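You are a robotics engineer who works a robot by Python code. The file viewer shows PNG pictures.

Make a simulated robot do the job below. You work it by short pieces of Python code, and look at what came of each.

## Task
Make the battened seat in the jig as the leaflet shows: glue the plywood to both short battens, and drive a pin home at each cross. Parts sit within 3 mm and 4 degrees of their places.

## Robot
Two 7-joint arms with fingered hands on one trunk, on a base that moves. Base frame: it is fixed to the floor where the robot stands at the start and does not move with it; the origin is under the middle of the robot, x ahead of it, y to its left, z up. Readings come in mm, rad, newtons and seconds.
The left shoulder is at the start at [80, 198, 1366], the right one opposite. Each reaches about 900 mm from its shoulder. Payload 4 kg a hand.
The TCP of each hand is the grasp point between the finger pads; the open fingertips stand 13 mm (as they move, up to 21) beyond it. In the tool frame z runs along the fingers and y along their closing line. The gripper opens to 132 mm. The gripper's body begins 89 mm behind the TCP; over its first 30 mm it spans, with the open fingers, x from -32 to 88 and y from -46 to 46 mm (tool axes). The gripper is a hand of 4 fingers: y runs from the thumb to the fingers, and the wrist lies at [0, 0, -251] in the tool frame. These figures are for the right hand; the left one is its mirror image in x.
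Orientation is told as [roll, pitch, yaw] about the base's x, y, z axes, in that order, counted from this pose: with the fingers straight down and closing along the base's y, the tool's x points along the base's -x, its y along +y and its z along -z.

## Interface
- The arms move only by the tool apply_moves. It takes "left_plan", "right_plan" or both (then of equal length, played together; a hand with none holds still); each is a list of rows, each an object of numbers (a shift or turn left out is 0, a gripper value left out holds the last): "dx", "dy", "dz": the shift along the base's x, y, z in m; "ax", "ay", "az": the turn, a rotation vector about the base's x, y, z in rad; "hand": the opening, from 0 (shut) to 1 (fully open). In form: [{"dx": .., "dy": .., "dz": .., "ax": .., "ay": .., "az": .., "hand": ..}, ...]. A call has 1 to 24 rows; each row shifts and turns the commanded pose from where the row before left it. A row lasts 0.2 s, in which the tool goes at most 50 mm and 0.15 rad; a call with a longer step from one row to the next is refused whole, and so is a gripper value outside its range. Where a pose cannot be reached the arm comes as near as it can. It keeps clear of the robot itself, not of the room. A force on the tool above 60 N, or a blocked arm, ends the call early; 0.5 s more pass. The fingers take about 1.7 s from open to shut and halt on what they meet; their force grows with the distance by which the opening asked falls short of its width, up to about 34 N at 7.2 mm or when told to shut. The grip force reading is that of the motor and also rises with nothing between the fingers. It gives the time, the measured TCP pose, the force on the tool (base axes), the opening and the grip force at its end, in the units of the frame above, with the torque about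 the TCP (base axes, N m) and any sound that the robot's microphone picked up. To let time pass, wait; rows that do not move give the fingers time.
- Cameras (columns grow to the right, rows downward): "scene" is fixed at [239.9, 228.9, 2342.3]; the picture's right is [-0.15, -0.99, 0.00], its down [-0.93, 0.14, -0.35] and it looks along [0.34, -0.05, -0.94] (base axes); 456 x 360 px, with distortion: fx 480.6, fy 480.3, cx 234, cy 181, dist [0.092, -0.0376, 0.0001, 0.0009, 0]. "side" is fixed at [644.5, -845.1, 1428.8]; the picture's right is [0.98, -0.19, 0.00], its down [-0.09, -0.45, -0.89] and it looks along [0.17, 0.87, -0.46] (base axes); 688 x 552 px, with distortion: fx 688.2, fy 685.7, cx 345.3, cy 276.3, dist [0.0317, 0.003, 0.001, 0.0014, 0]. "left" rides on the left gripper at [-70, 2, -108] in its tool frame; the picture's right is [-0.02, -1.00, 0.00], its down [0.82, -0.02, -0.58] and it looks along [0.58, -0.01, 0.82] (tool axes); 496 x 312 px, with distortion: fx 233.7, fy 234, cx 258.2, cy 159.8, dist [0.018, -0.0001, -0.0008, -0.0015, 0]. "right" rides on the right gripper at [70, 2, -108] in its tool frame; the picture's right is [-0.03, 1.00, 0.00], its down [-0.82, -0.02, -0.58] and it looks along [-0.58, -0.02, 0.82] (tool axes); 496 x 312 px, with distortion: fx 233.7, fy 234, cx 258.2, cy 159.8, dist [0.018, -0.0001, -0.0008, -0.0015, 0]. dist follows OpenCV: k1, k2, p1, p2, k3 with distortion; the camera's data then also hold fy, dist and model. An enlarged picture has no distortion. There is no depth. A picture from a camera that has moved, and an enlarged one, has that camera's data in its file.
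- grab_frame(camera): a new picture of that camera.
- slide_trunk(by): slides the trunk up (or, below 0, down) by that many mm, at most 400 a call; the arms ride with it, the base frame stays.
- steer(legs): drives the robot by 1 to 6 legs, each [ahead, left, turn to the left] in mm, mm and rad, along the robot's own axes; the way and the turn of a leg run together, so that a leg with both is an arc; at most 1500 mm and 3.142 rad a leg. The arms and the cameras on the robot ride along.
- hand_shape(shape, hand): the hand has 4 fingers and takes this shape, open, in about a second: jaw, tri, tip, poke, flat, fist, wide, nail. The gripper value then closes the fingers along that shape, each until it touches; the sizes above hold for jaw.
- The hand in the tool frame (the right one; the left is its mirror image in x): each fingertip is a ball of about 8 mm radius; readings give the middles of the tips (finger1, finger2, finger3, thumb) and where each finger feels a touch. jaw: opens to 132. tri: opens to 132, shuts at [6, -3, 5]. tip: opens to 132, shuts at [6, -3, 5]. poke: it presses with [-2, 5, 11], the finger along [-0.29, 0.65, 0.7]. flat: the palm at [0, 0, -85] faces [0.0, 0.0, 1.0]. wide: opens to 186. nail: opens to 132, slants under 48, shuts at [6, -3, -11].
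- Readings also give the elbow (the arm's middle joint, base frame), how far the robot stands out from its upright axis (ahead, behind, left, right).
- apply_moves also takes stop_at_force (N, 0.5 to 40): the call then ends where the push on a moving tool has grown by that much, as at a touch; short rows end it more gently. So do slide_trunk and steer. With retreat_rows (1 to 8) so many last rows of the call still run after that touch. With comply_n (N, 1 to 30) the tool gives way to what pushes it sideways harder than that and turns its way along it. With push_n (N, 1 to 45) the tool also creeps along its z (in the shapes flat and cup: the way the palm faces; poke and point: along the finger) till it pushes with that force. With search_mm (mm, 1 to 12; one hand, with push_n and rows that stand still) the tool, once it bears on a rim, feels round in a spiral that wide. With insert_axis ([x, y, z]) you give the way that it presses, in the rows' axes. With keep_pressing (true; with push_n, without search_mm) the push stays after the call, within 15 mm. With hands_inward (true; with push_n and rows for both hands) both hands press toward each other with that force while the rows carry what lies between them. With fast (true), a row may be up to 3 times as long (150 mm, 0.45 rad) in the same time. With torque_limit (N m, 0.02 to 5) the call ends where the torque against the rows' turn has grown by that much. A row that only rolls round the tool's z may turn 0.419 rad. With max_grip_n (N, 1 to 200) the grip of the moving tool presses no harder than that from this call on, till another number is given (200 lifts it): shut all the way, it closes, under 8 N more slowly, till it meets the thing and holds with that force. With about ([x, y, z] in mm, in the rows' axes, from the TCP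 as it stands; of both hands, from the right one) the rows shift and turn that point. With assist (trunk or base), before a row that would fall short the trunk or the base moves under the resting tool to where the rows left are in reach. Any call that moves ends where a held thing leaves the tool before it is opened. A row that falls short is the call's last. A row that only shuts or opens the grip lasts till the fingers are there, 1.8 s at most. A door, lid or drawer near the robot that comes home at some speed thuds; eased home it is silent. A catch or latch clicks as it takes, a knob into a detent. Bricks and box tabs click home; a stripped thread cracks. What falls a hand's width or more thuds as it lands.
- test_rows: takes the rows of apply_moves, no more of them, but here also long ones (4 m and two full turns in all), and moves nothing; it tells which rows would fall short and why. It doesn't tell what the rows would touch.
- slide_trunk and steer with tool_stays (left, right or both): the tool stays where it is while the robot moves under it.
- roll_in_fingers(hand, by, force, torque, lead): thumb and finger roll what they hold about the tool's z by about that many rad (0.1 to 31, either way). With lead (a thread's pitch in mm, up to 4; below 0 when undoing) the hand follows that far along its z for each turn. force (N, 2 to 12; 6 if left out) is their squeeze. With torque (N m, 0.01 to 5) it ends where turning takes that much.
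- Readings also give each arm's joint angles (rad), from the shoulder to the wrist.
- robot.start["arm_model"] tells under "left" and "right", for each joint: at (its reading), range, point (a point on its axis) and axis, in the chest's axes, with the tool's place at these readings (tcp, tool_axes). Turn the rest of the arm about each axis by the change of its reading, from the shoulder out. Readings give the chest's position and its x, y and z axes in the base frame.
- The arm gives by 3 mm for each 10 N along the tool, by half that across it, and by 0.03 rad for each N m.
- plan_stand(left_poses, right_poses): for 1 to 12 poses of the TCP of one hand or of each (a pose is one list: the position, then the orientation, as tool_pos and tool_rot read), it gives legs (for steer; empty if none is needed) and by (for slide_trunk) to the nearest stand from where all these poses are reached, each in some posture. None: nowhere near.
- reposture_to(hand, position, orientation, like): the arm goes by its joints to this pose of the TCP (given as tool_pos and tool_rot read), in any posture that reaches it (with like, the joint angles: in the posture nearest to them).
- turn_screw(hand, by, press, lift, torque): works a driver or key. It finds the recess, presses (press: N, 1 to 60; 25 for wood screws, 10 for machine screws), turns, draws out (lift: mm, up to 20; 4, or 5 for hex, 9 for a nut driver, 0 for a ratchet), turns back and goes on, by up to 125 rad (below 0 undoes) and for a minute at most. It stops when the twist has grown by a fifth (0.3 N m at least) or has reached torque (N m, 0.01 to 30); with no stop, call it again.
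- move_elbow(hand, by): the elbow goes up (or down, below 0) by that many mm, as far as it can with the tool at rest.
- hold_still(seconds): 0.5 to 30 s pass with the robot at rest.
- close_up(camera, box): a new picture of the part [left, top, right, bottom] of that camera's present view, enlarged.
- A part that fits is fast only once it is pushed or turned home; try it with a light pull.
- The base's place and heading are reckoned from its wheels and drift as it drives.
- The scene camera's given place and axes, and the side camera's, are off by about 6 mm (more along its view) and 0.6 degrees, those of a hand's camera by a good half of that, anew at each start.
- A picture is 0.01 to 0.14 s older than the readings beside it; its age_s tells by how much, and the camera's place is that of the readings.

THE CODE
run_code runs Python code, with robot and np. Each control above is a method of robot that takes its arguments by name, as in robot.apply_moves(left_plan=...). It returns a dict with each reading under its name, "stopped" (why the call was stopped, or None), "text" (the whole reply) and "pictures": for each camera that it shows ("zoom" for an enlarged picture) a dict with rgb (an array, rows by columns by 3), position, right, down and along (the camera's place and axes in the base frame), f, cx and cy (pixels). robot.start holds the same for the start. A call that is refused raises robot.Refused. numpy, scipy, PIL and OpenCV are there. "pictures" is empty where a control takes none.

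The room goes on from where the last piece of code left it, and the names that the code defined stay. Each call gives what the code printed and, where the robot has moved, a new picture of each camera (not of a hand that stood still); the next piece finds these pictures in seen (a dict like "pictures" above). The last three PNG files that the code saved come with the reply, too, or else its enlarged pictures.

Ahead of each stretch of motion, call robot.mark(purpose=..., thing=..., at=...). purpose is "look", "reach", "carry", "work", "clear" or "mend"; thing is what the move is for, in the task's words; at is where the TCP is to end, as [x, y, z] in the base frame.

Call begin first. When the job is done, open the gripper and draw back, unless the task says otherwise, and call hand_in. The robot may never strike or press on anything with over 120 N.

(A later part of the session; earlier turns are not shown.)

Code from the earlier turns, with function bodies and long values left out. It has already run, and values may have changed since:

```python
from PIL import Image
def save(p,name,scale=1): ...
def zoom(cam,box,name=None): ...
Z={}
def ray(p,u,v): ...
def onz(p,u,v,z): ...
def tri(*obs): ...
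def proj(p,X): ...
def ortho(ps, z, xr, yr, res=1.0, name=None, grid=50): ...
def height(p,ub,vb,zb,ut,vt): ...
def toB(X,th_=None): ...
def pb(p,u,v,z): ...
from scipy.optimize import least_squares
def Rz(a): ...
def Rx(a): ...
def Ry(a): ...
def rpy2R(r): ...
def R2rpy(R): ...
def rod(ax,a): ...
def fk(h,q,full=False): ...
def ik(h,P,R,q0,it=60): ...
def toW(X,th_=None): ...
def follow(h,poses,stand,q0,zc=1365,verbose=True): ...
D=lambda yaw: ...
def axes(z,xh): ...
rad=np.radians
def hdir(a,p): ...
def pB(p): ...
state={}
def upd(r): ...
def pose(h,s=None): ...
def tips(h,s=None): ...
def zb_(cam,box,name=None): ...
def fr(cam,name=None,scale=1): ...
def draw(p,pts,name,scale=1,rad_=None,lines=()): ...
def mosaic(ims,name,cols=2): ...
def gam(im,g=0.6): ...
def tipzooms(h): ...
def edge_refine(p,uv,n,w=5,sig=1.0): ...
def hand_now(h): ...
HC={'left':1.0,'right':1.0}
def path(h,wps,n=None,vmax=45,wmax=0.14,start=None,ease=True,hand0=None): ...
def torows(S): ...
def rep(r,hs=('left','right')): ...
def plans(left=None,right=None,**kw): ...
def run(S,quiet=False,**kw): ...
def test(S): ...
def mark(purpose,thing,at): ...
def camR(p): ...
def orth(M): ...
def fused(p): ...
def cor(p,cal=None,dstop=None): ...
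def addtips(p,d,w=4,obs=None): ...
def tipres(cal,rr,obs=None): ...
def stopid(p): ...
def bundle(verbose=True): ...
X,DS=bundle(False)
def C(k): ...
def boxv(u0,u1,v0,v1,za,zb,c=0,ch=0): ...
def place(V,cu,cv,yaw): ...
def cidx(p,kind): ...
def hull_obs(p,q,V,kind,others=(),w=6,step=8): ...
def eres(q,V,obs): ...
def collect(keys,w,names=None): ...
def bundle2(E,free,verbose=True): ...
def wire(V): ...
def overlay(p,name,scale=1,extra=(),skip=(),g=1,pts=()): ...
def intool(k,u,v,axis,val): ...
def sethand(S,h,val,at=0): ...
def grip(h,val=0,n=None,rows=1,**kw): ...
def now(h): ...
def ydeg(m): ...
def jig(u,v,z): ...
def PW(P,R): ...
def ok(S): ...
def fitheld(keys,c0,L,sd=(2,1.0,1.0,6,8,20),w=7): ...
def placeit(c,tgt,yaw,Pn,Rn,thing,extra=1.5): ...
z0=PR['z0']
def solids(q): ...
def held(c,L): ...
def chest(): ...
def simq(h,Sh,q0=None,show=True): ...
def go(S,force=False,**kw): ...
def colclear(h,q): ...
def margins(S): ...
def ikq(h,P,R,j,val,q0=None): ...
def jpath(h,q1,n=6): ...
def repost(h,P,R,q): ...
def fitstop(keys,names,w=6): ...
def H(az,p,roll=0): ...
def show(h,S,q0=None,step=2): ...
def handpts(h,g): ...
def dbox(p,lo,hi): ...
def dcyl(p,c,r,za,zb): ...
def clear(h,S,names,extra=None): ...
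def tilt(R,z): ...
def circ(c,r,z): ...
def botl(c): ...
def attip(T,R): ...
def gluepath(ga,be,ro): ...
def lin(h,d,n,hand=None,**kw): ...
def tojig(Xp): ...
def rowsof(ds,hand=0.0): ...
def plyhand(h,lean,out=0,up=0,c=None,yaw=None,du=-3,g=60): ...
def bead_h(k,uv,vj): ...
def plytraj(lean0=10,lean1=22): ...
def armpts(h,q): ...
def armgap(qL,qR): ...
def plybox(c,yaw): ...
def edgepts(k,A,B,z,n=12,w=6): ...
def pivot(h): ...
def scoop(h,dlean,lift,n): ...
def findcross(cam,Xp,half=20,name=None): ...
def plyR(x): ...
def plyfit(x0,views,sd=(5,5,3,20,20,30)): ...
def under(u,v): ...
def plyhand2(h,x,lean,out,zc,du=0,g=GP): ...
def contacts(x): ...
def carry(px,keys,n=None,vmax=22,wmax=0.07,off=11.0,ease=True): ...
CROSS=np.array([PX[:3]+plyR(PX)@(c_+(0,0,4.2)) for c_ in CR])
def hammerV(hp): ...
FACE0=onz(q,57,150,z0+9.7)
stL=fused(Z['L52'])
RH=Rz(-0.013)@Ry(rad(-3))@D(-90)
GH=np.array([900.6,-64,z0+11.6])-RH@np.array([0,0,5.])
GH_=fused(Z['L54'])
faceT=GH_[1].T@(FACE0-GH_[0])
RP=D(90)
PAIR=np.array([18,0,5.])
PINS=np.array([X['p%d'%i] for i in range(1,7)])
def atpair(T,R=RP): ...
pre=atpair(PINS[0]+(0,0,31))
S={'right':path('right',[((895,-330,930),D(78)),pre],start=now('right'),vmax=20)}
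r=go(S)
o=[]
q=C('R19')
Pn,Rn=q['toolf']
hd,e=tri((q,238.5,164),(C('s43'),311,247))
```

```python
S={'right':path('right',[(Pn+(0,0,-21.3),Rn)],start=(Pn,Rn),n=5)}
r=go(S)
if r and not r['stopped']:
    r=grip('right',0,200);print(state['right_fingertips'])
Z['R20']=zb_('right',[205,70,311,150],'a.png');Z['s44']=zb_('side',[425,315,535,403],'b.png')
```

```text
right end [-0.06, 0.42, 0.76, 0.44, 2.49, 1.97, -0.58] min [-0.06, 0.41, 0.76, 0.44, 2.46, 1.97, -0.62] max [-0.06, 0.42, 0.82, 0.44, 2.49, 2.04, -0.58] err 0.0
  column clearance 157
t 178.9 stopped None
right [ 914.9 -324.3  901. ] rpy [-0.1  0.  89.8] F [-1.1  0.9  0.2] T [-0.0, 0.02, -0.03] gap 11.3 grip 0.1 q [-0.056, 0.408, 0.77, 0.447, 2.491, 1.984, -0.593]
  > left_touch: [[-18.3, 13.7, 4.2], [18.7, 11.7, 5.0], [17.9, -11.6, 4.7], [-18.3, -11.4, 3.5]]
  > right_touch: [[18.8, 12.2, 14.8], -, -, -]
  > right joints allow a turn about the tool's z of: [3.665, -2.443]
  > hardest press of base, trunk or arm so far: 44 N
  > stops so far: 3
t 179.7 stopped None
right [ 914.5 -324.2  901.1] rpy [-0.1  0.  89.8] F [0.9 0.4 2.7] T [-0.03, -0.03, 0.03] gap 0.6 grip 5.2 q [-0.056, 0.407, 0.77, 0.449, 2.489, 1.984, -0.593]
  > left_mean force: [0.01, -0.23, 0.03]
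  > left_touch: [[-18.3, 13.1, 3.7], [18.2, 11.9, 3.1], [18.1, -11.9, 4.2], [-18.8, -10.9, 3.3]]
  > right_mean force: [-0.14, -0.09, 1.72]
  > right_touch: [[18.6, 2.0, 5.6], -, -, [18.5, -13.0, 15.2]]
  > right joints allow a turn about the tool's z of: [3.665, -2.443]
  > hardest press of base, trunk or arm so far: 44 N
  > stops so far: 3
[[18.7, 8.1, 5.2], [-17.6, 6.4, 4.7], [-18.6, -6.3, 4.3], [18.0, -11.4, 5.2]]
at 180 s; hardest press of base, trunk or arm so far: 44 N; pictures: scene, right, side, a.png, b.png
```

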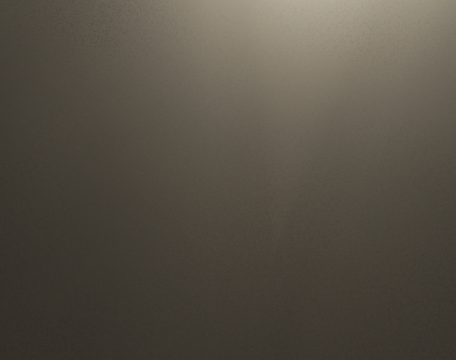

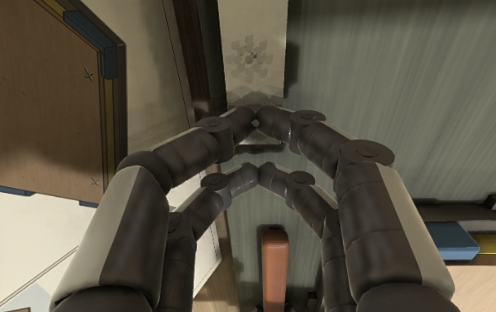

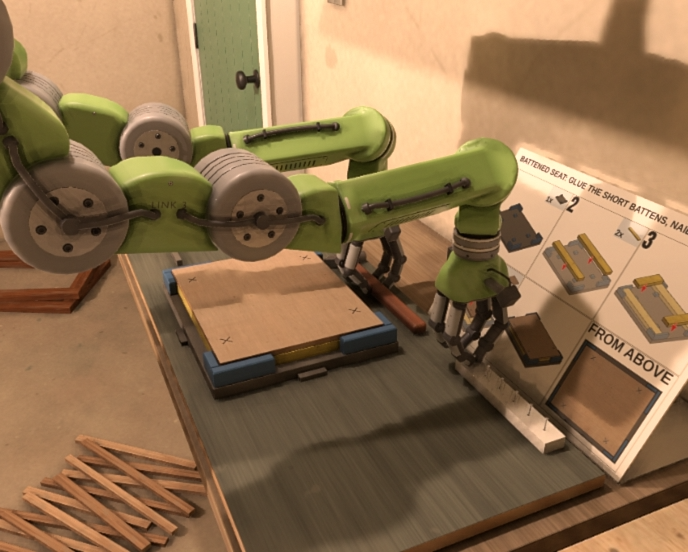

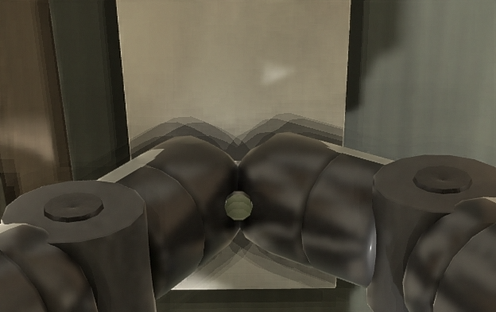

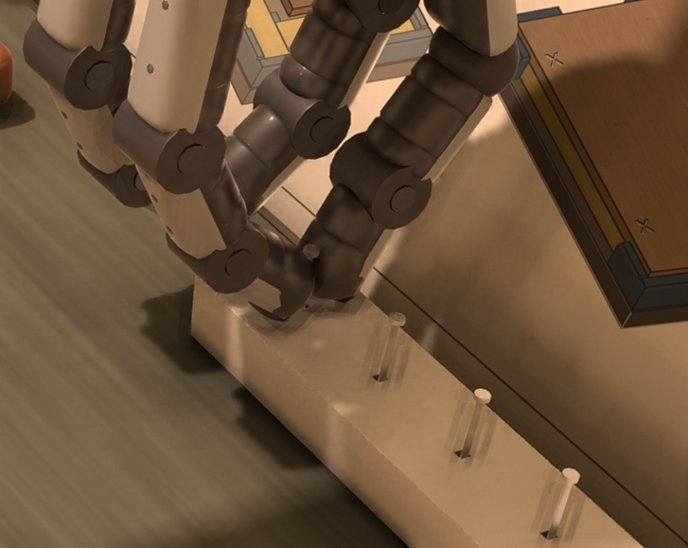

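```python
p=fr('side','side.png',2);q=fr('right','right.png',2);l=fr('left','left.png',2)
for k in state:
    if 'right' in k: print(k,state[k])
print(now('right'),now('left'))
```

```text
right_tool_pos [965.6, -95.1, 901.1]
right_tool_rot [-0.001, 0.0, 1.809]
right_contact_force [0.8, 0.6, 2.7]
right_torque [-0.02, -0.04, 0.03]
right_finger_gap 0.6
right_grasp_force 5.2
right_shape tip
right_fingertips [[18.7, 8.1, 5.2], [-17.6, 6.4, 4.7], [-18.6, -6.3, 4.3], [18.0, -11.4, 5.2]]
right_joint angles [-0.056, 0.407, 0.77, 0.449, 2.489, 1.984, -0.593]
right_elbow [669.7, -185.5, 1170.8]
right joints allow a turn about the tool's z of [3.665, -2.443]
right_mean force [-0.14, -0.09, 1.72]
stopped in row 13 (right hand) the arm was blocked; the commanded pose is now the measured one
stopped in row 2 (right hand) the arm was blocked; the commanded pose is now the measured one
right_touch [[18.6, 2.0, 5.6], None, None, [18.5, -13.0, 15.2]]
stopped in row 12 (right hand) the held thing left the tool; the commanded pose is now the measured one
(array([ 914.8, -323. ,  901.4]), array([[-0., -1.,  0.],
       [-1.,  0.,  0.],
       [-0., -0., -1.]])) (array([901.4, -63. , 885. ]), array([[ 0. ,  1. ,  0.1],
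       [ 1. , -0. ,  0. ],
       [ 0. ,  0.1, -1. ]]))
at 180 s; hardest press of base, trunk or arm so far: 44 N; pictures: side.png, right.png, left.png
```

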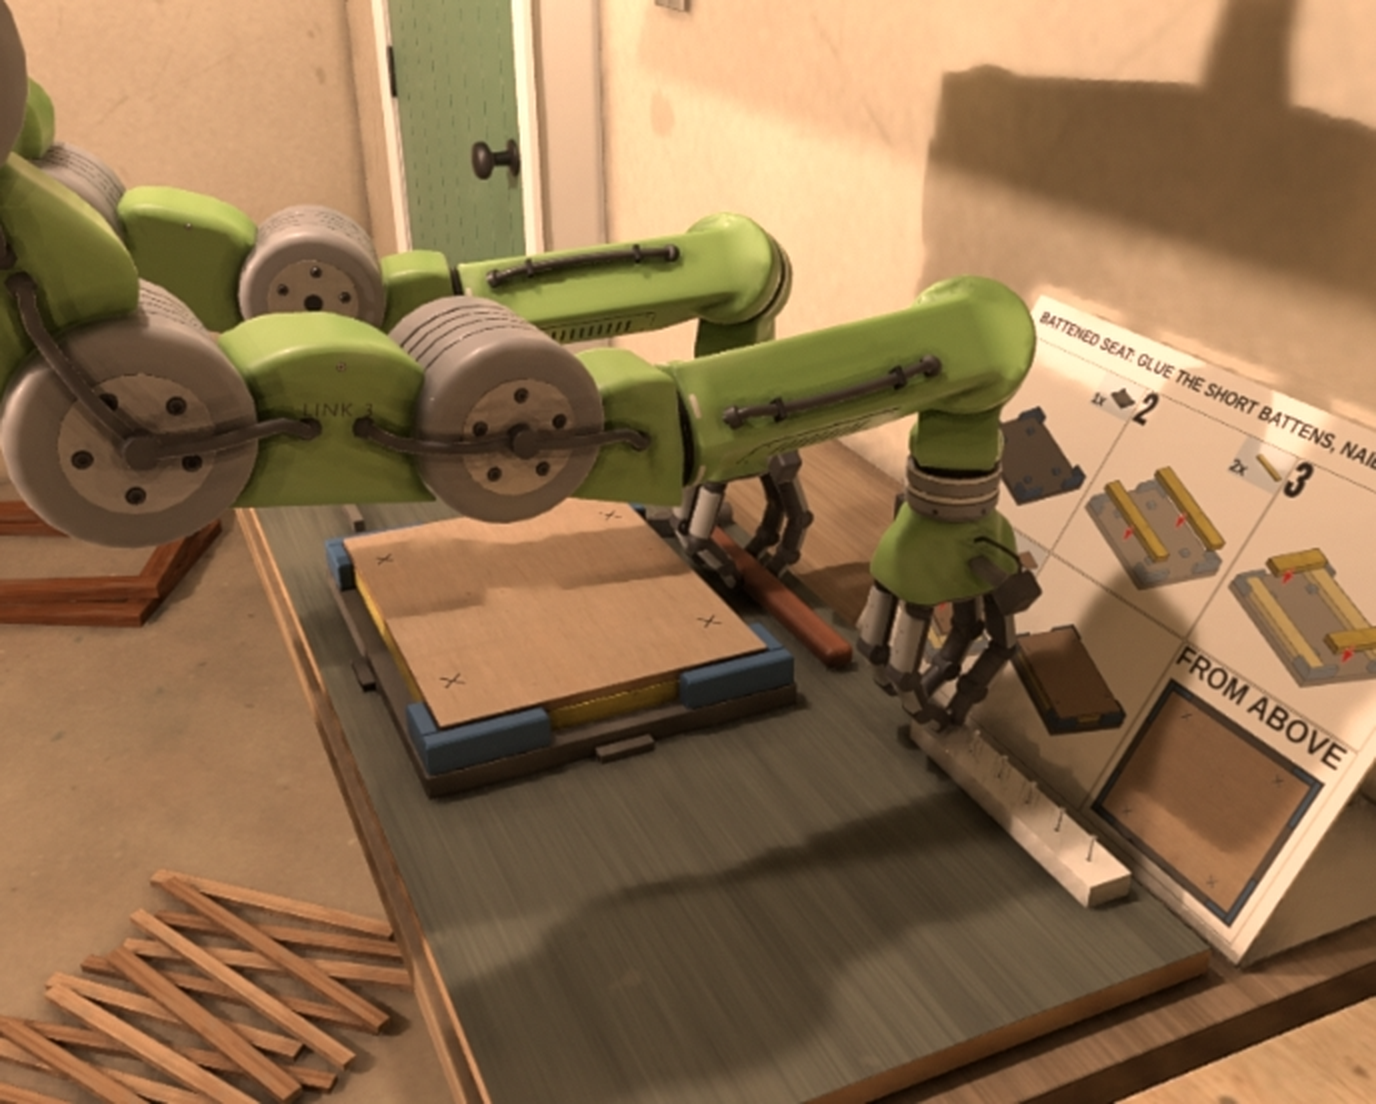

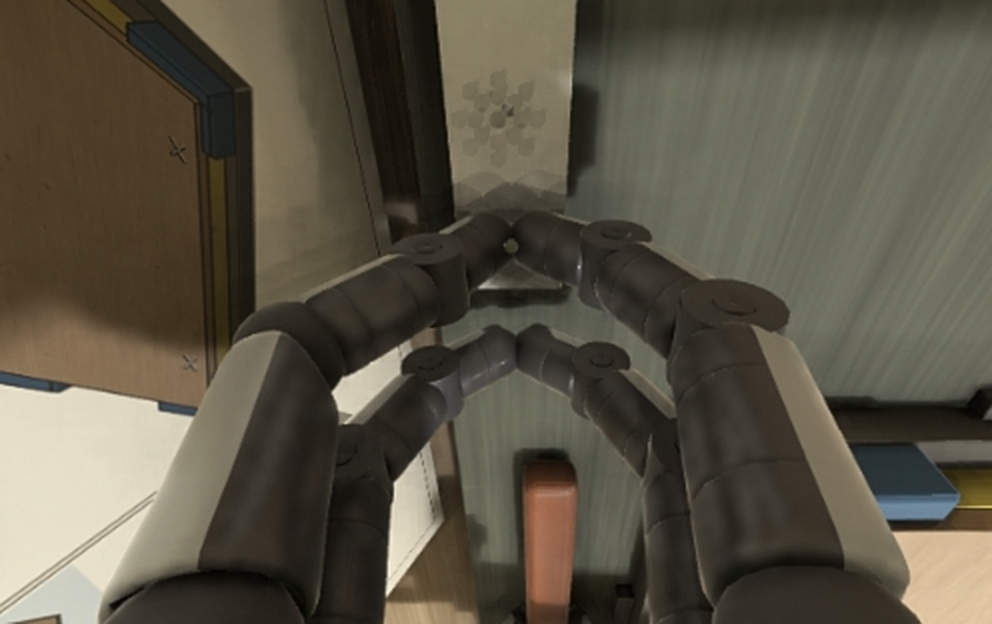

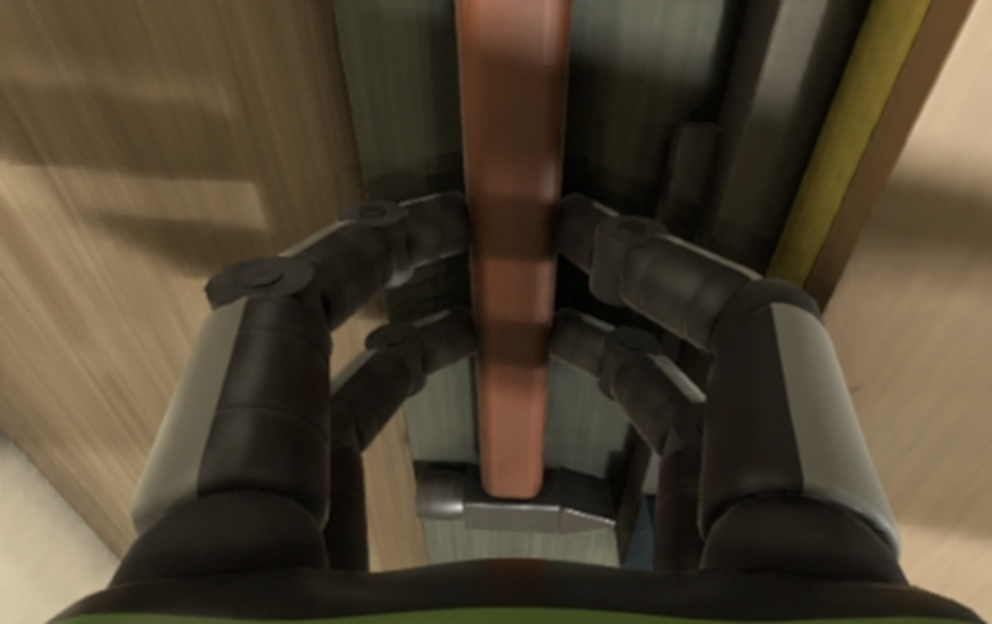

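```python
P,R=now('right')
mark('carry','pin',(CROSS['NR'][0],CROSS['NR'][1]+18,945) if isinstance(CROSS,dict) else P)
r=upd(robot.apply_moves(right_plan=rowsof([(0,0,2),(0,0,5),(0,0,8),(0,0,10),(0,0,12),(0,0,8)],hand=None)))
rep(r,('right',));print(state['right_fingertips'],state['right_touch'])
print(CROSS)
Z['s45']=fr('side','side.png',2)
P,R=now('right');print(P)
u,v=proj(C('s45'),P+R@PAIR)
Z['s46']=zb_('side',[int(u-55),int(v-30),int(u+55),int(v+58)],'z1.png')
Z['R21']=zb_('right',[215,95,298,147],'z2.png')
```

```text
t 181.6 stopped None
right [ 915.4 -323.5  945.2] rpy [-0.1 -0.1 89.8] F [-0.9  0.8  0.5] T [0.03, 0.0, -0.03] gap 0.0 grip 20.0 q [-0.056, 0.393, 0.887, 0.435, 2.416, 2.119, -0.668]
  > left_touch: [[-18.2, 13.2, 5.0], [17.5, 12.4, 3.7], [18.2, -12.0, 4.8], [-18.1, -11.0, 4.2]]
  > right joints allow a turn about the tool's z of: [3.84, -2.443]
  > hardest press of base, trunk or arm so far: 44 N
  > stops so far: 3
[[18.0, 2.5, 3.8], [-18.2, 4.8, 3.8], [-17.8, -4.8, 4.3], [17.9, -2.8, 4.2]] [[18.6, 2.0, 5.6], None, None, [18.5, -13.0, 15.2]]
[[ 616.9 -181.5  912.9]
 [ 619.2   18.5  913.2]
 [ 814.1   16.3  913.2]
 [ 811.9 -183.7  912.9]]
[ 915.8 -323.   944.9]
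at 182 s; hardest press of base, trunk or arm so far: 44 N; pictures: scene, right, side, side.png, z1.png, z2.png
```

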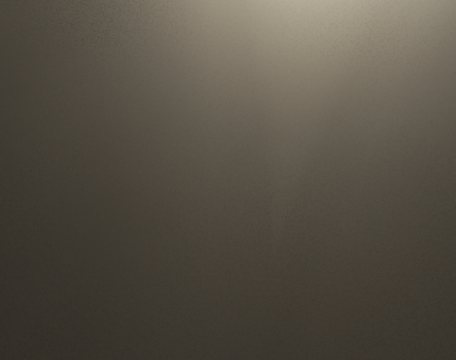

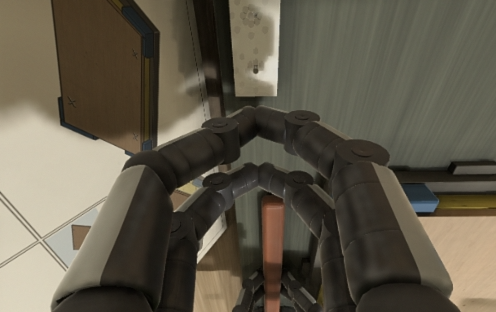

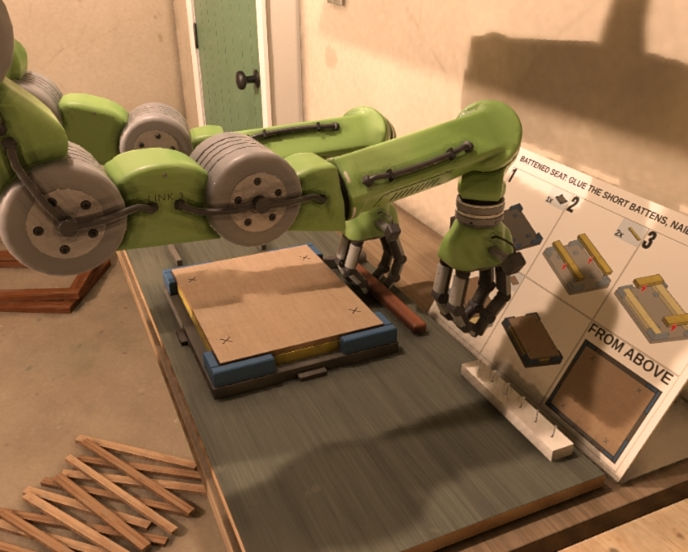

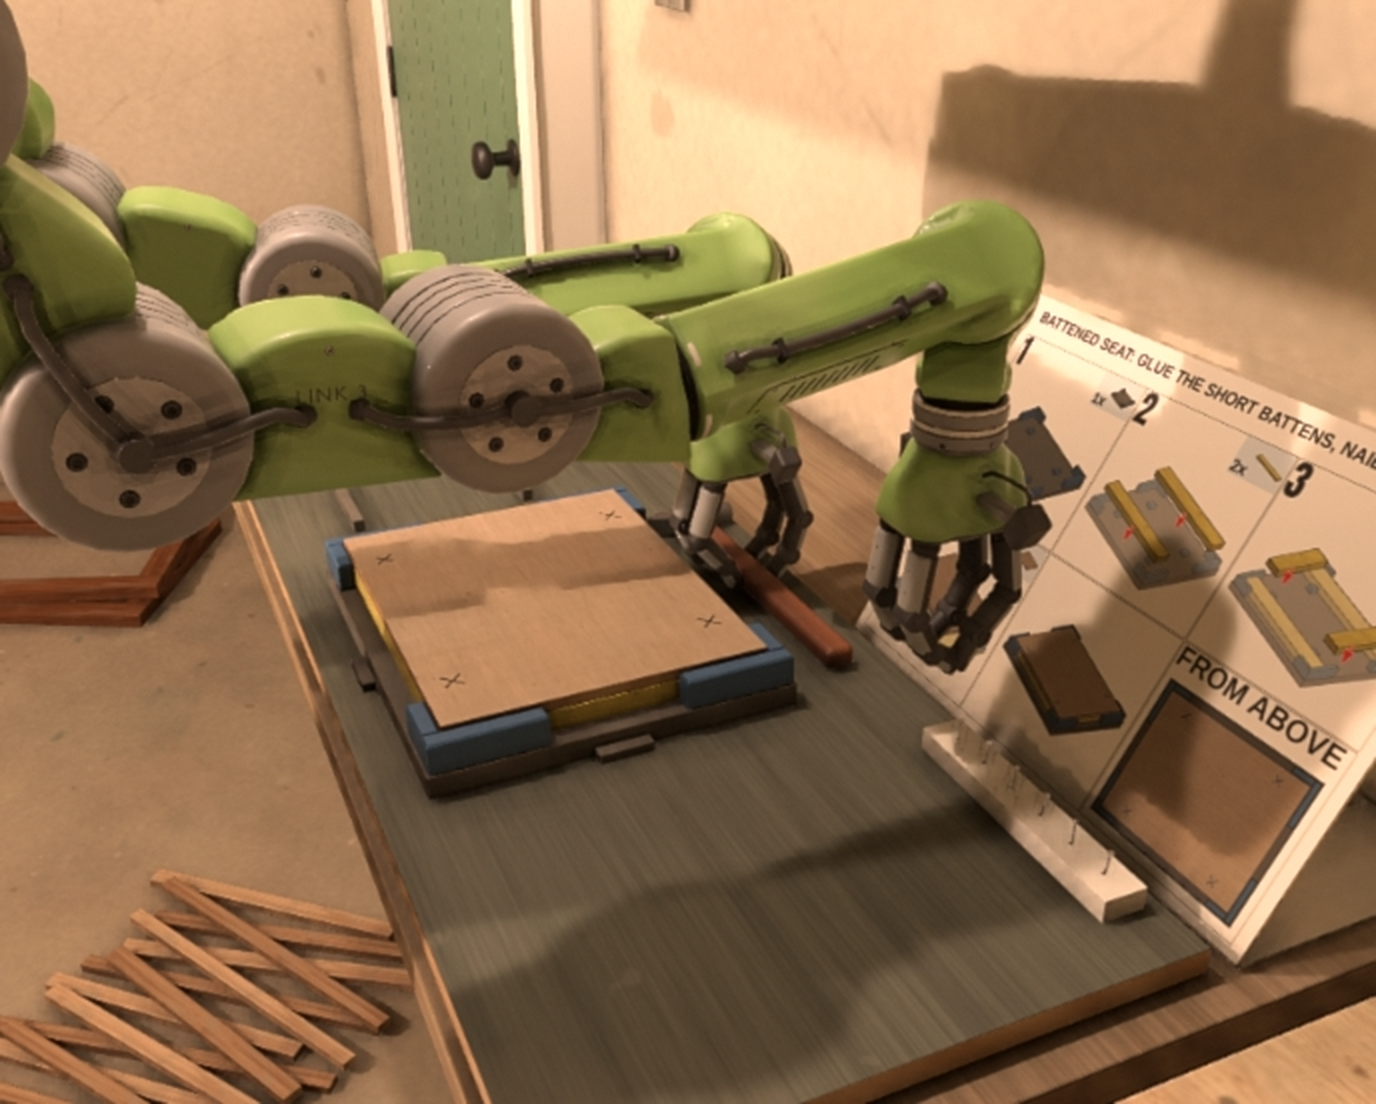

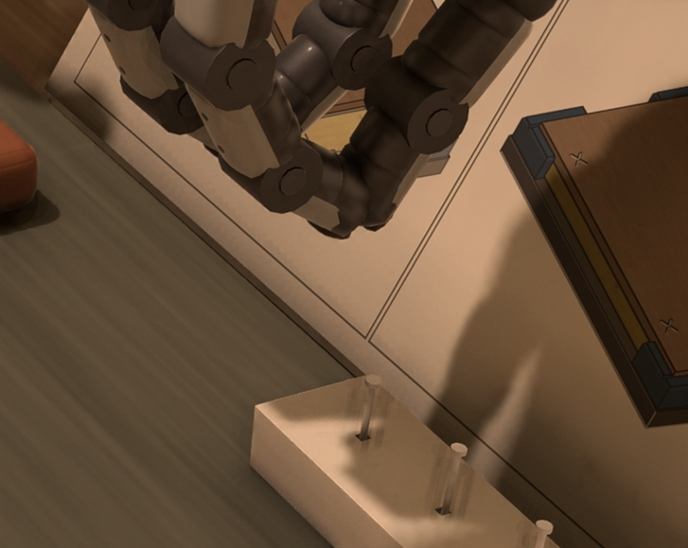

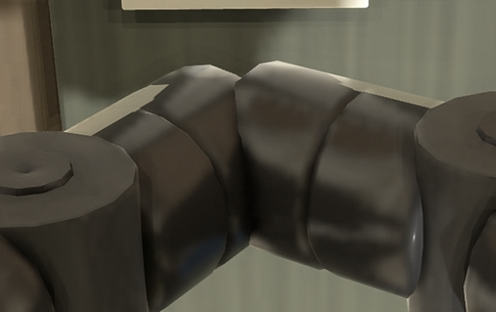

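```python
print(PINS)
Z['s47']=zb_('side',[455,355,593,465],'z1.png')
draw(C('s47'),[p for p in PINS]+[np.r_[p[:2],900.3] for p in PINS],'z1.png',1.5,2)
Z['R22']=zb_('right',[200,5,315,105])
draw(C('R22'),[p for p in PINS[:2]]+[np.r_[p[:2],900.3] for p in PINS[:2]],'z2.png',2,2)
save(Z['R20'],'z3.png',2)
print(Z['R22']['rgb'].shape)
```

```text
[[ 914.8 -340.8  884.5]
 [ 914.4 -370.6  884.5]
 [ 914.  -400.6  884.5]
 [ 913.6 -430.7  884.5]
 [ 913.1 -460.8  884.5]
 [ 912.6 -490.8  884.5]]
(312, 496, 3)
at 182 s; hardest press of base, trunk or arm so far: 44 N; pictures: z1.png, z2.png, z3.png
```

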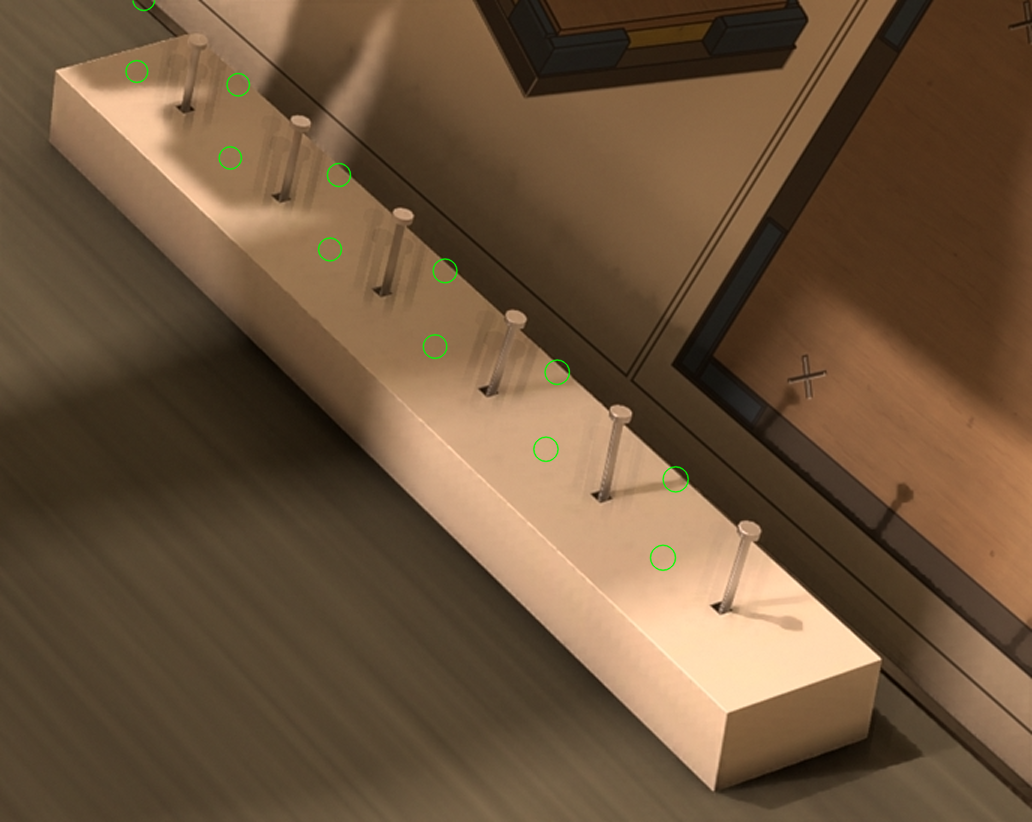

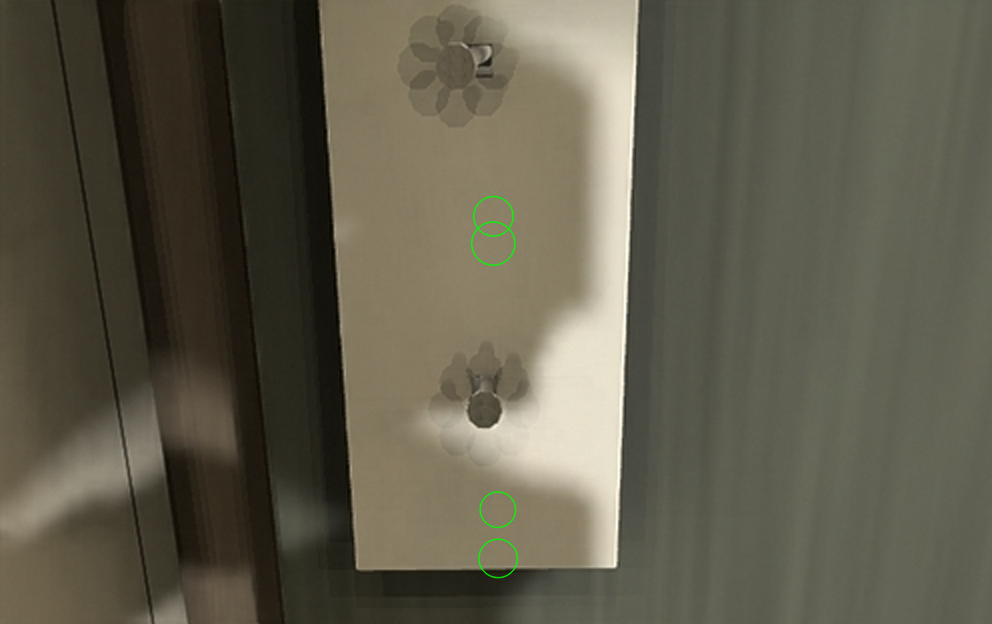

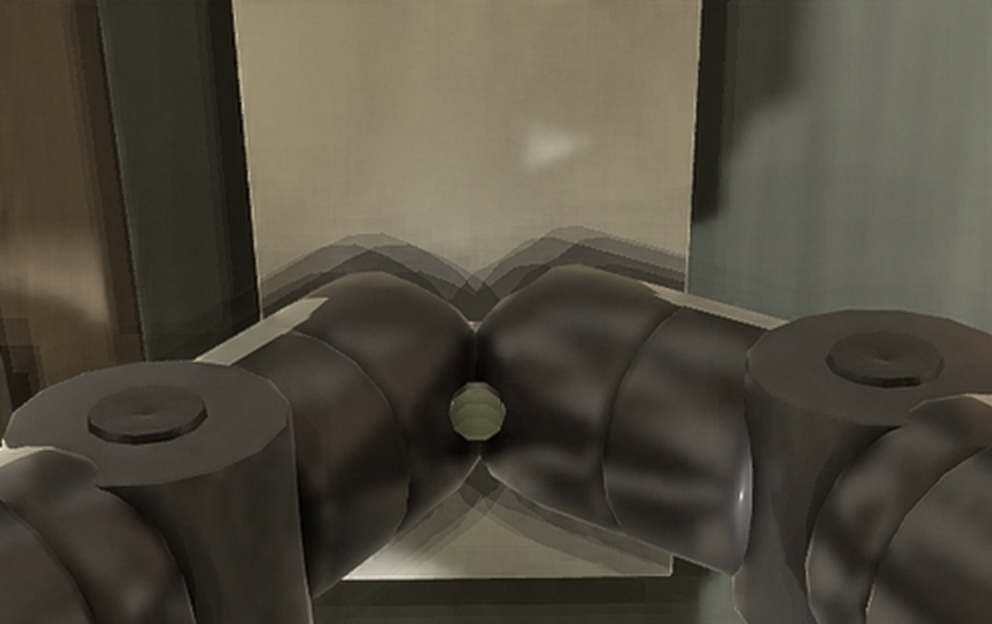

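```python
f15=lambda u,v,s:((u+0.5)/s-0.5,(v+0.5)/s-0.5)
q=C('s47')
holes=[(185,108),(282,197),(383,291),(489,391),(602,496),(721,607)];heads=[(197,41),(301,121),(403,214),(516,318),(621,413),(749,529)]
for a,b in zip(holes,heads): print(onz(q,*f15(*a,1.5),884.5),onz(q,*f15(*b,1.5),900.3))
r_=C('R22')
for a,b in [((484,383),(484,409)),((476,62),(456,66))]: print('R',onz(r_,*f15(*a,2),884.5),onz(r_,*f15(*b,2),900.3),intool('R22',*f15(*b,2),2,944.9-900.3))
print(tri((q,*f15(197,41,1.5)),(r_,*f15(484,409,2))),tri((q,*f15(301,121,1.5)),(r_,*f15(456,66,2))))
print('R20 head in tool',[intool('R20',*f15(477,411,2),2,z) for z in (0,1,2)], 'ball mid',intool('R20',*f15(479,392,2),2,5))
print(r_['toolf'][0],pose('right')[0])
p=zb_('side',[205,322,247,356],'z1.png')
```

```text
[ 916.1 -354.4  884.5] [ 915.8 -356.2  900.3]
[ 915.7 -384.4  884.5] [ 917.8 -384.7  900.3]
[ 915.1 -414.4  884.5] [ 917.1 -414.7  900.3]
[ 914.3 -444.5  884.5] [ 916.2 -446.4  900.3]
[ 913.7 -474.5  884.5] [ 915.6 -473.9  900.3]
[ 913.1 -504.3  884.5] [ 915.  -505.5  900.3]
R [ 915.8 -354.4  884.5] [ 915.7 -355.8  900.3] [32.9  0.1 44.6]
R [ 915.6 -383.9  884.5] [ 917.1 -384.7  900.3] [61.8 -1.5 44.6]
(array([ 915.8, -355.9,  900.1]), [0.2, 0.2]) (array([ 917.3, -384.9,  900.6]), [0.2, 0.2])
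R20 head in tool [array([19.4, -0.2,  0. ]), array([18.9, -0.2,  1. ]), array([18.4, -0.2,  2. ])] ball mid [18.3 -0.1  5. ]
[ 915.8 -323.   944.9] [ 915.4 -323.5  945.2]
at 182 s; hardest press of base, trunk or arm so far: 44 N; pictures: z1.png
```

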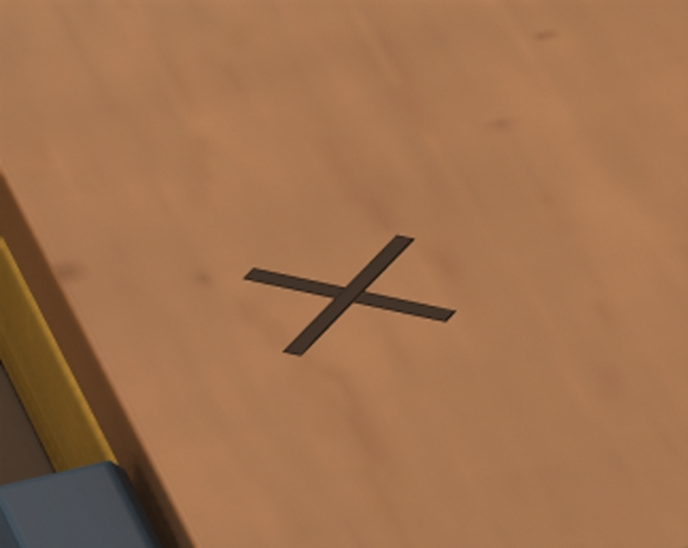

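```python
PINS0=PINS.copy()
PINS=np.array([[916.0,-354.4,884.5],[915.7,-384.3,884.5],[915.1,-414.4,884.5],[914.3,-444.5,884.5],[913.7,-474.5,884.5],[913.1,-504.3,884.5]])
P,R=now('right');P=(P+pose('right')[0])/2
T=np.array([915.9,-355.4,0])-RP@np.array([18.2,0,0]);T[2]=901.7
print(P,T)
mark('mend','pin',T)
d=T-P
ds=[(d[0]*.25,d[1]*.25,0),(d[0]*.45,d[1]*.45,-3),(d[0]*.3,d[1]*.3,-7),(0,0,-9),(0,0,-9),(0,0,-8),(0,0,-5)]
ds.append((0,0,d[2]-sum(x[2] for x in ds)));print(ds)
r=upd(robot.apply_moves(right_plan=rowsof(ds,hand=12/132),max_grip_n=5));HC['right']=12/132
rep(r,('right',));print(state['right_fingertips'],r.get('right_touch'))
Z['R23']=zb_('right',[215,95,298,147]);save(Z['R23'],'z2.png',2)
u,v=proj(C('s47'),PINS[0]+(0,0,8));Z['s48']=zb_('side',[int(u-55),int(v-44),int(u+55),int(v+44)],'z1.png');print(now('right')[0])
```

```text
[ 915.6 -323.3  945.1] [ 915.9 -337.2  901.7]
[(np.float64(0.07134525787310508), np.float64(-3.4836519503124777), 0), (np.float64(0.12842146417158914), np.float64(-6.27057351056246), -3), (np.float64(0.08561430944772609), np.float64(-4.180382340374973), -7), (0, 0, -9), (0, 0, -9), (0, 0, -8), (0, 0, -5), (0, 0, np.float64(-2.350779759309603))]
t 183.6 stopped None
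right [ 915.  -337.1  900.5] rpy [ 0.1 -0.1 89.8] F [ 0.8 -0.1  0.4] T [-0.0, -0.01, 0.0] gap 12.1 grip 0.2 q [-0.03, 0.41, 0.764, 0.456, 2.487, 1.991, -0.623]
  > left_touch: [[-17.7, 13.2, 4.3], [18.3, 11.9, 3.3], [18.1, -12.5, 5.1], [-18.3, -10.4, 3.4]]
  > right joints allow a turn about the tool's z of: [3.665, -2.443]
  > hardest press of base, trunk or arm so far: 44 N
  > stops so far: 3
[[17.7, 13.6, 5.1], [-17.6, 14.4, 5.0], [-18.1, -12.4, 3.8], [18.1, -14.2, 4.8]] None
[ 915.  -337.1  901.1]
at 184 s; hardest press of base, trunk or arm so far: 44 N; pictures: scene, right, side, z2.png, z1.png
```

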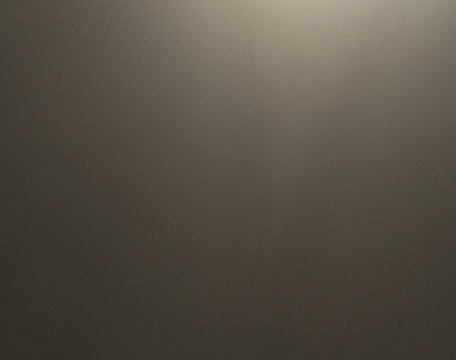

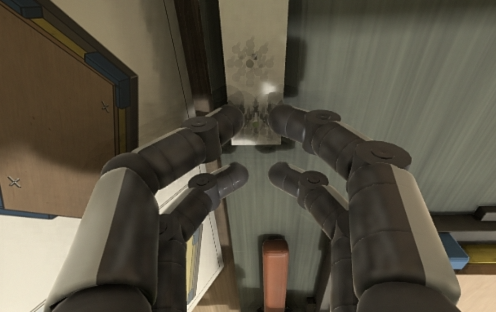

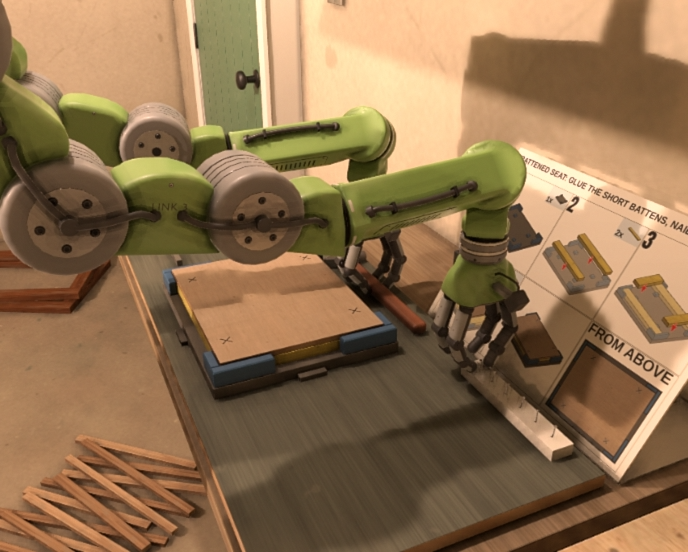

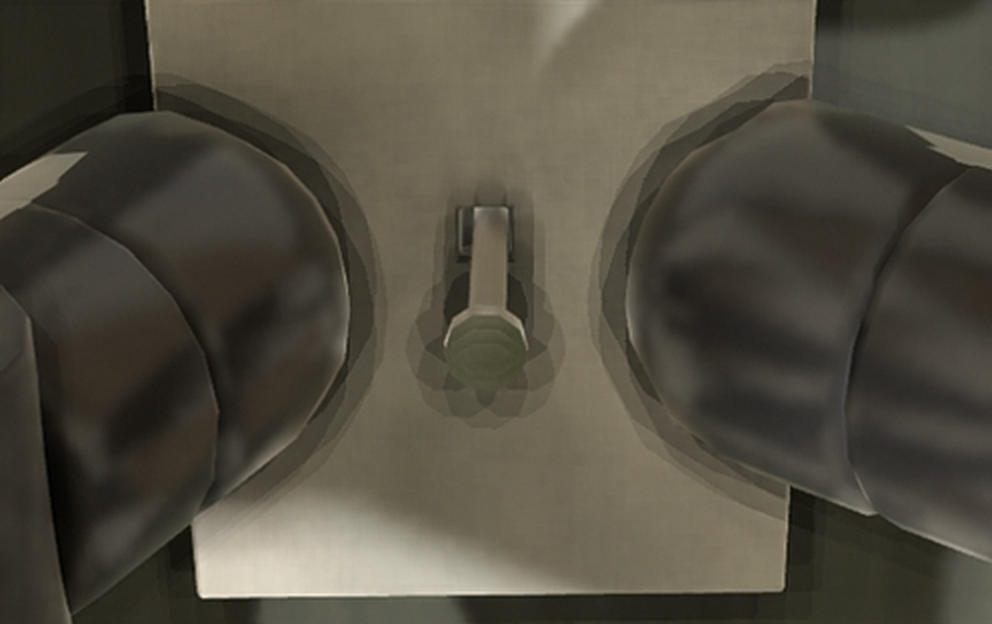

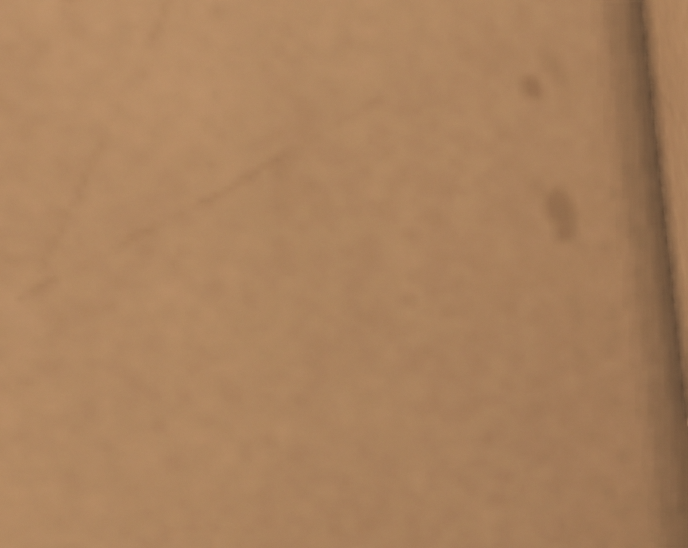

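```python
Z['s49']=fr('side');u,v=proj(C('s49'),PINS[0]+(0,0,8));Z['s48']=zb_('side',[int(u-50),int(v-44),int(u+50),int(v+36)],'z1.png')
q=C('R23');P,R=q['toolf'];print(P)
for z in (-1,0,1,2): print('head',z,intool('R23',*f15(486,352,2),2,z))
for z in (15.5,16.5,17.5): print('hole',z,intool('R23',*f15(486,234,2),2,z),intool('R23',*f15(492,212,2),2,z))
# balls
def ballfit(k,L,s=2,w=3):
    p=Z[k];L=np.array([f15(*x,s) for x in L]);A=np.c_[2*L,np.ones(len(L))];c=np.linalg.lstsq(A,(L**2).sum(1),rcond=None)[0][:2]
    q=C(k);P,R=q['toolf'];ds=[]
    for uv in L:
        n=(uv-c)/np.linalg.norm(uv-c);e,g=edge_refine(p,uv,n,w);o,d=ray(q,*e);ds.append(R.T@d)
    o=R.T@(o-P);ds=np.array(ds);a=np.linalg.lstsq(ds,np.ones(len(ds)),rcond=None)[0];cs=1/np.linalg.norm(a);a*=cs
    return o,a,np.sqrt(1-cs*cs)
for L in ([(200,120),(260,150),(310,195),(340,250),(350,310),(338,370),(305,425)],[(770,108),(710,135),(665,180),(635,245),(627,305),(642,365),(680,425)]):
    o,a,sn=ballfit('R23',L);t=(5-o[2])/a[2];print(o+a*t,'r',t*sn)
```

```text
[ 915.  -337.1  901.1]
head -1 [19.  -0.1 -1. ]
head 0 [18.5 -0.2  0. ]
head 1 [18.  -0.2  1. ]
head 2 [17.5 -0.2  2. ]
hole 15.5 [16.9 -0.3 15.5] [18.   0.  15.5]
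hole 16.5 [16.4 -0.3 16.5] [17.5  0.  16.5]
hole 17.5 [16.  -0.3 17.5] [17.1  0.  17.5]
[ 18.6 -14.    5. ] r 7.8845188944832705
[18.5 13.9  5. ] r 7.956235119069645
at 184 s; hardest press of base, trunk or arm so far: 44 N; pictures: z1.png
```

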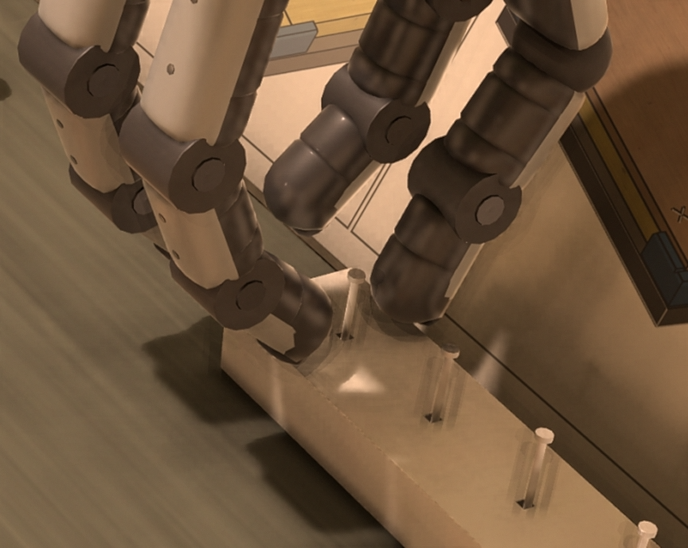

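```python
def ballray(k,L,s=1,w=3):
    p=Z[k];L=np.array([f15(*x,s) for x in L]);A=np.c_[2*L,np.ones(len(L))];c=np.linalg.lstsq(A,(L**2).sum(1),rcond=None)[0][:2]
    q=C(k);ds=[]
    for uv in L:
        n=(uv-c)/np.linalg.norm(uv-c);e,g=edge_refine(p,uv,n,w);o,d=ray(q,*e);ds.append(d)
    ds=np.array(ds);a=np.linalg.lstsq(ds,np.ones(len(ds)),rcond=None)[0];cs=1/np.linalg.norm(a);a*=cs
    return proj(q,o+a*100),np.sqrt(1-cs*cs)
u,v=proj(C('s49'),PINS[0]+(0,0,10));Z['s50']=zb_('side',[int(u-28),int(v-22),int(u+28),int(v+23)])
Image.fromarray(gam(Z['s50']['rgb']) if True else 0).resize((1376,1104),Image.BICUBIC).save('z1.png')
print(Z['s50']['rgb'].shape)
```

```text
(548, 688, 3)
at 184 s; hardest press of base, trunk or arm so far: 44 N; pictures: z1.png
```

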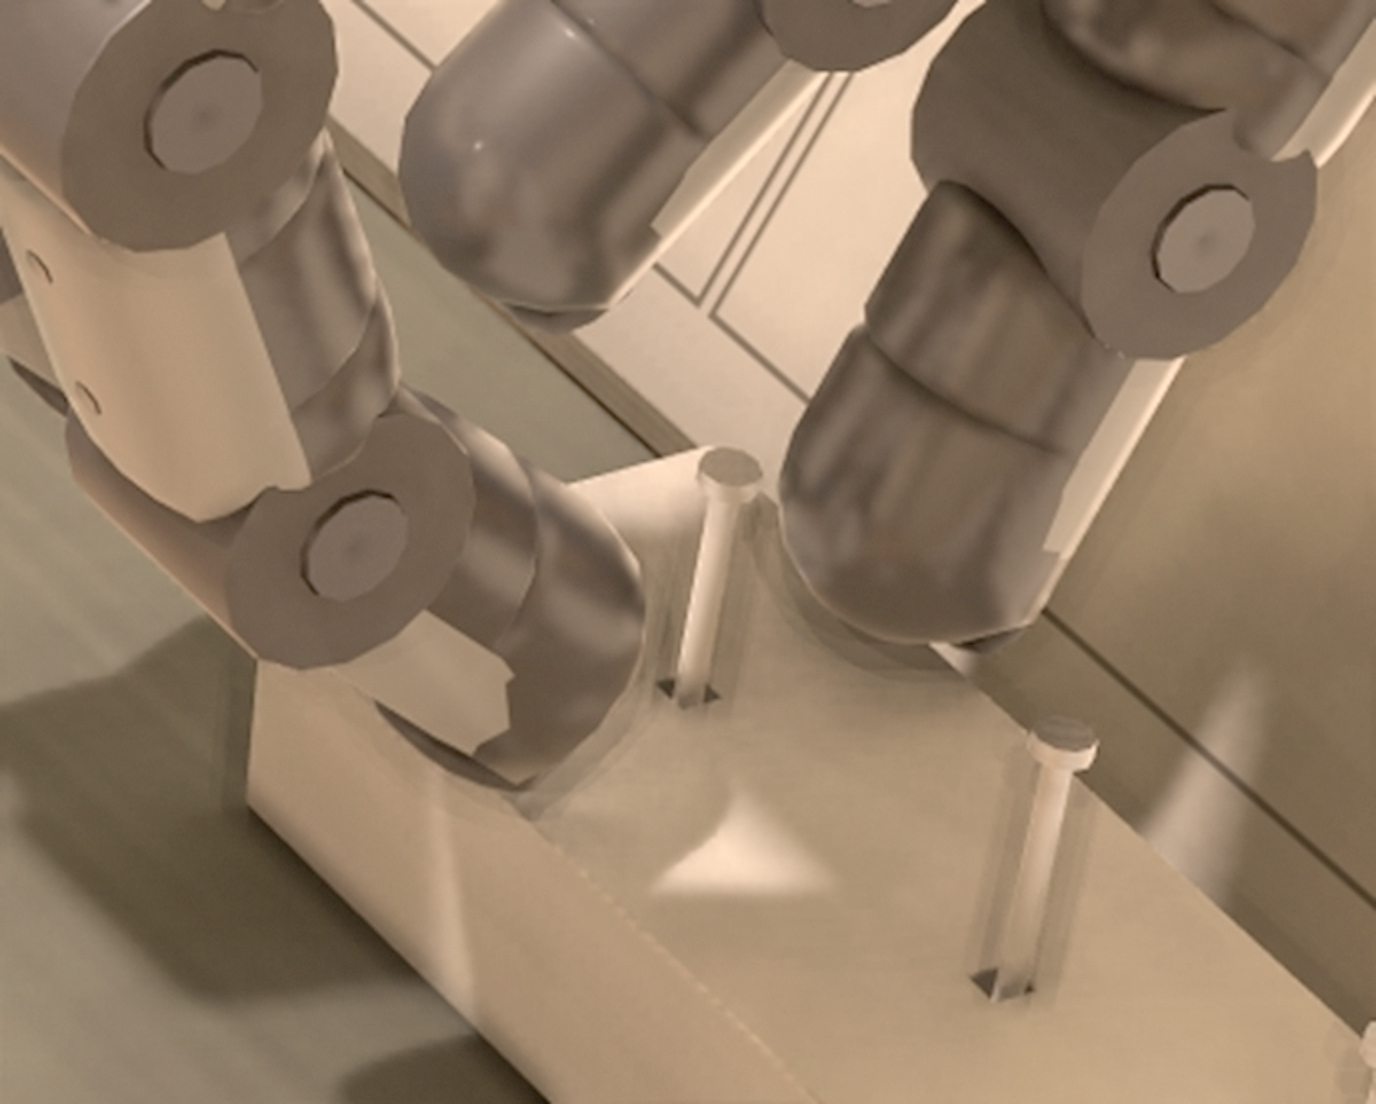

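```python
sx=1376/688;sy=1104/548
g_=lambda u,v:((u+.5)/sx-.5,(v+.5)/sy-.5)
qs=C('s50');qr=C('R23');P,R=qr['toolf']
bT,_=ballray('s50',[g_(*x) for x in [(793,440),(778,495),(790,555),(830,610),(880,637),(930,643)]])
bF,_=ballray('s50',[g_(*x) for x in [(590,500),(625,548),(644,600),(636,665),(607,720),(560,765)]])
rT,_=ballray('R23',[(200,120),(260,150),(310,195),(340,250),(350,310),(338,370),(305,425)],2)
rF,_=ballray('R23',[(770,108),(710,135),(665,180),(635,245),(627,305),(642,365),(680,425)],2)
for n,a,b in [('thumb',bT,rT),('finger',bF,rF),('head',g_(731,468),f15(486,352,2)),('hole',g_(688,691),f15(486,234,2))]:
    X,e=tri((qs,*a),(qr,*b));print(n,X,R.T@(X-P),e)
```

```text
thumb [ 929.5 -355.5  894.4] [ 18.4 -14.6   6.7] [0.7, 0.7]
finger [ 900.9 -354.8  894.3] [17.9 14.   6.8] [0.2, 0.2]
head [ 915.4 -356.1  901. ] [19.  -0.5  0.1] [0.6, 0.6]
hole [ 915.5 -354.1  884.9] [17.1 -0.7 16.2] [0.6, 0.6]
at 184 s; hardest press of base, trunk or arm so far: 44 N; pictures: none, as the robot has not moved
```

```python
mark('mend','pin',pose('right')[0])
r=grip('right',0.005,n=5);print(state['right_fingertips'],r.get('right_touch'))
BOXR=[215,95,298,147]
Z['R24']=zb_('right',BOXR);save(Z['R24'],'z2.png',2)
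BOXS=[int(u-28),int(v-22),int(u+28),int(v+23)]
Z['s51']=zb_('side',BOXS);Image.fromarray(gam(Z['s51']['rgb'])).save('z1.png')
```

```text
t 184.7 stopped None
right [ 915.1 -337.2  900.8] rpy [-0.1 -0.1 89.8] F [-0.4 -0.5 -0.4] T [0.0, 0.02, 0.02] gap 0.2 grip 4.9 q [-0.03, 0.408, 0.766, 0.456, 2.487, 1.991, -0.625]
  > left_mean force: [-0.27, 0.4, 0.13]
  > left_touch: [[-17.8, 12.6, 3.8], [17.6, 12.5, 4.0], [18.2, -12.0, 4.8], [-18.5, -10.6, 4.2]]
  > right_mean force: [0.24, 0.44, 0.02]
  > right_touch: [[19.9, 2.0, 4.6], -, -, [19.2, 0.8, 5.5]]
  > right joints allow a turn about the tool's z of: [3.665, -2.443]
  > hardest press of base, trunk or arm so far: 44 N
  > stops so far: 3
[[18.2, 7.8, 4.9], [-17.7, 7.1, 5.2], [-17.4, -5.6, 5.3], [18.0, -4.9, 5.6]] [[19.9, 2.0, 4.6], None, None, [19.2, 0.8, 5.5]]
at 185 s; hardest press of base, trunk or arm so far: 44 N; pictures: scene, right, side, z2.png, z1.png
```

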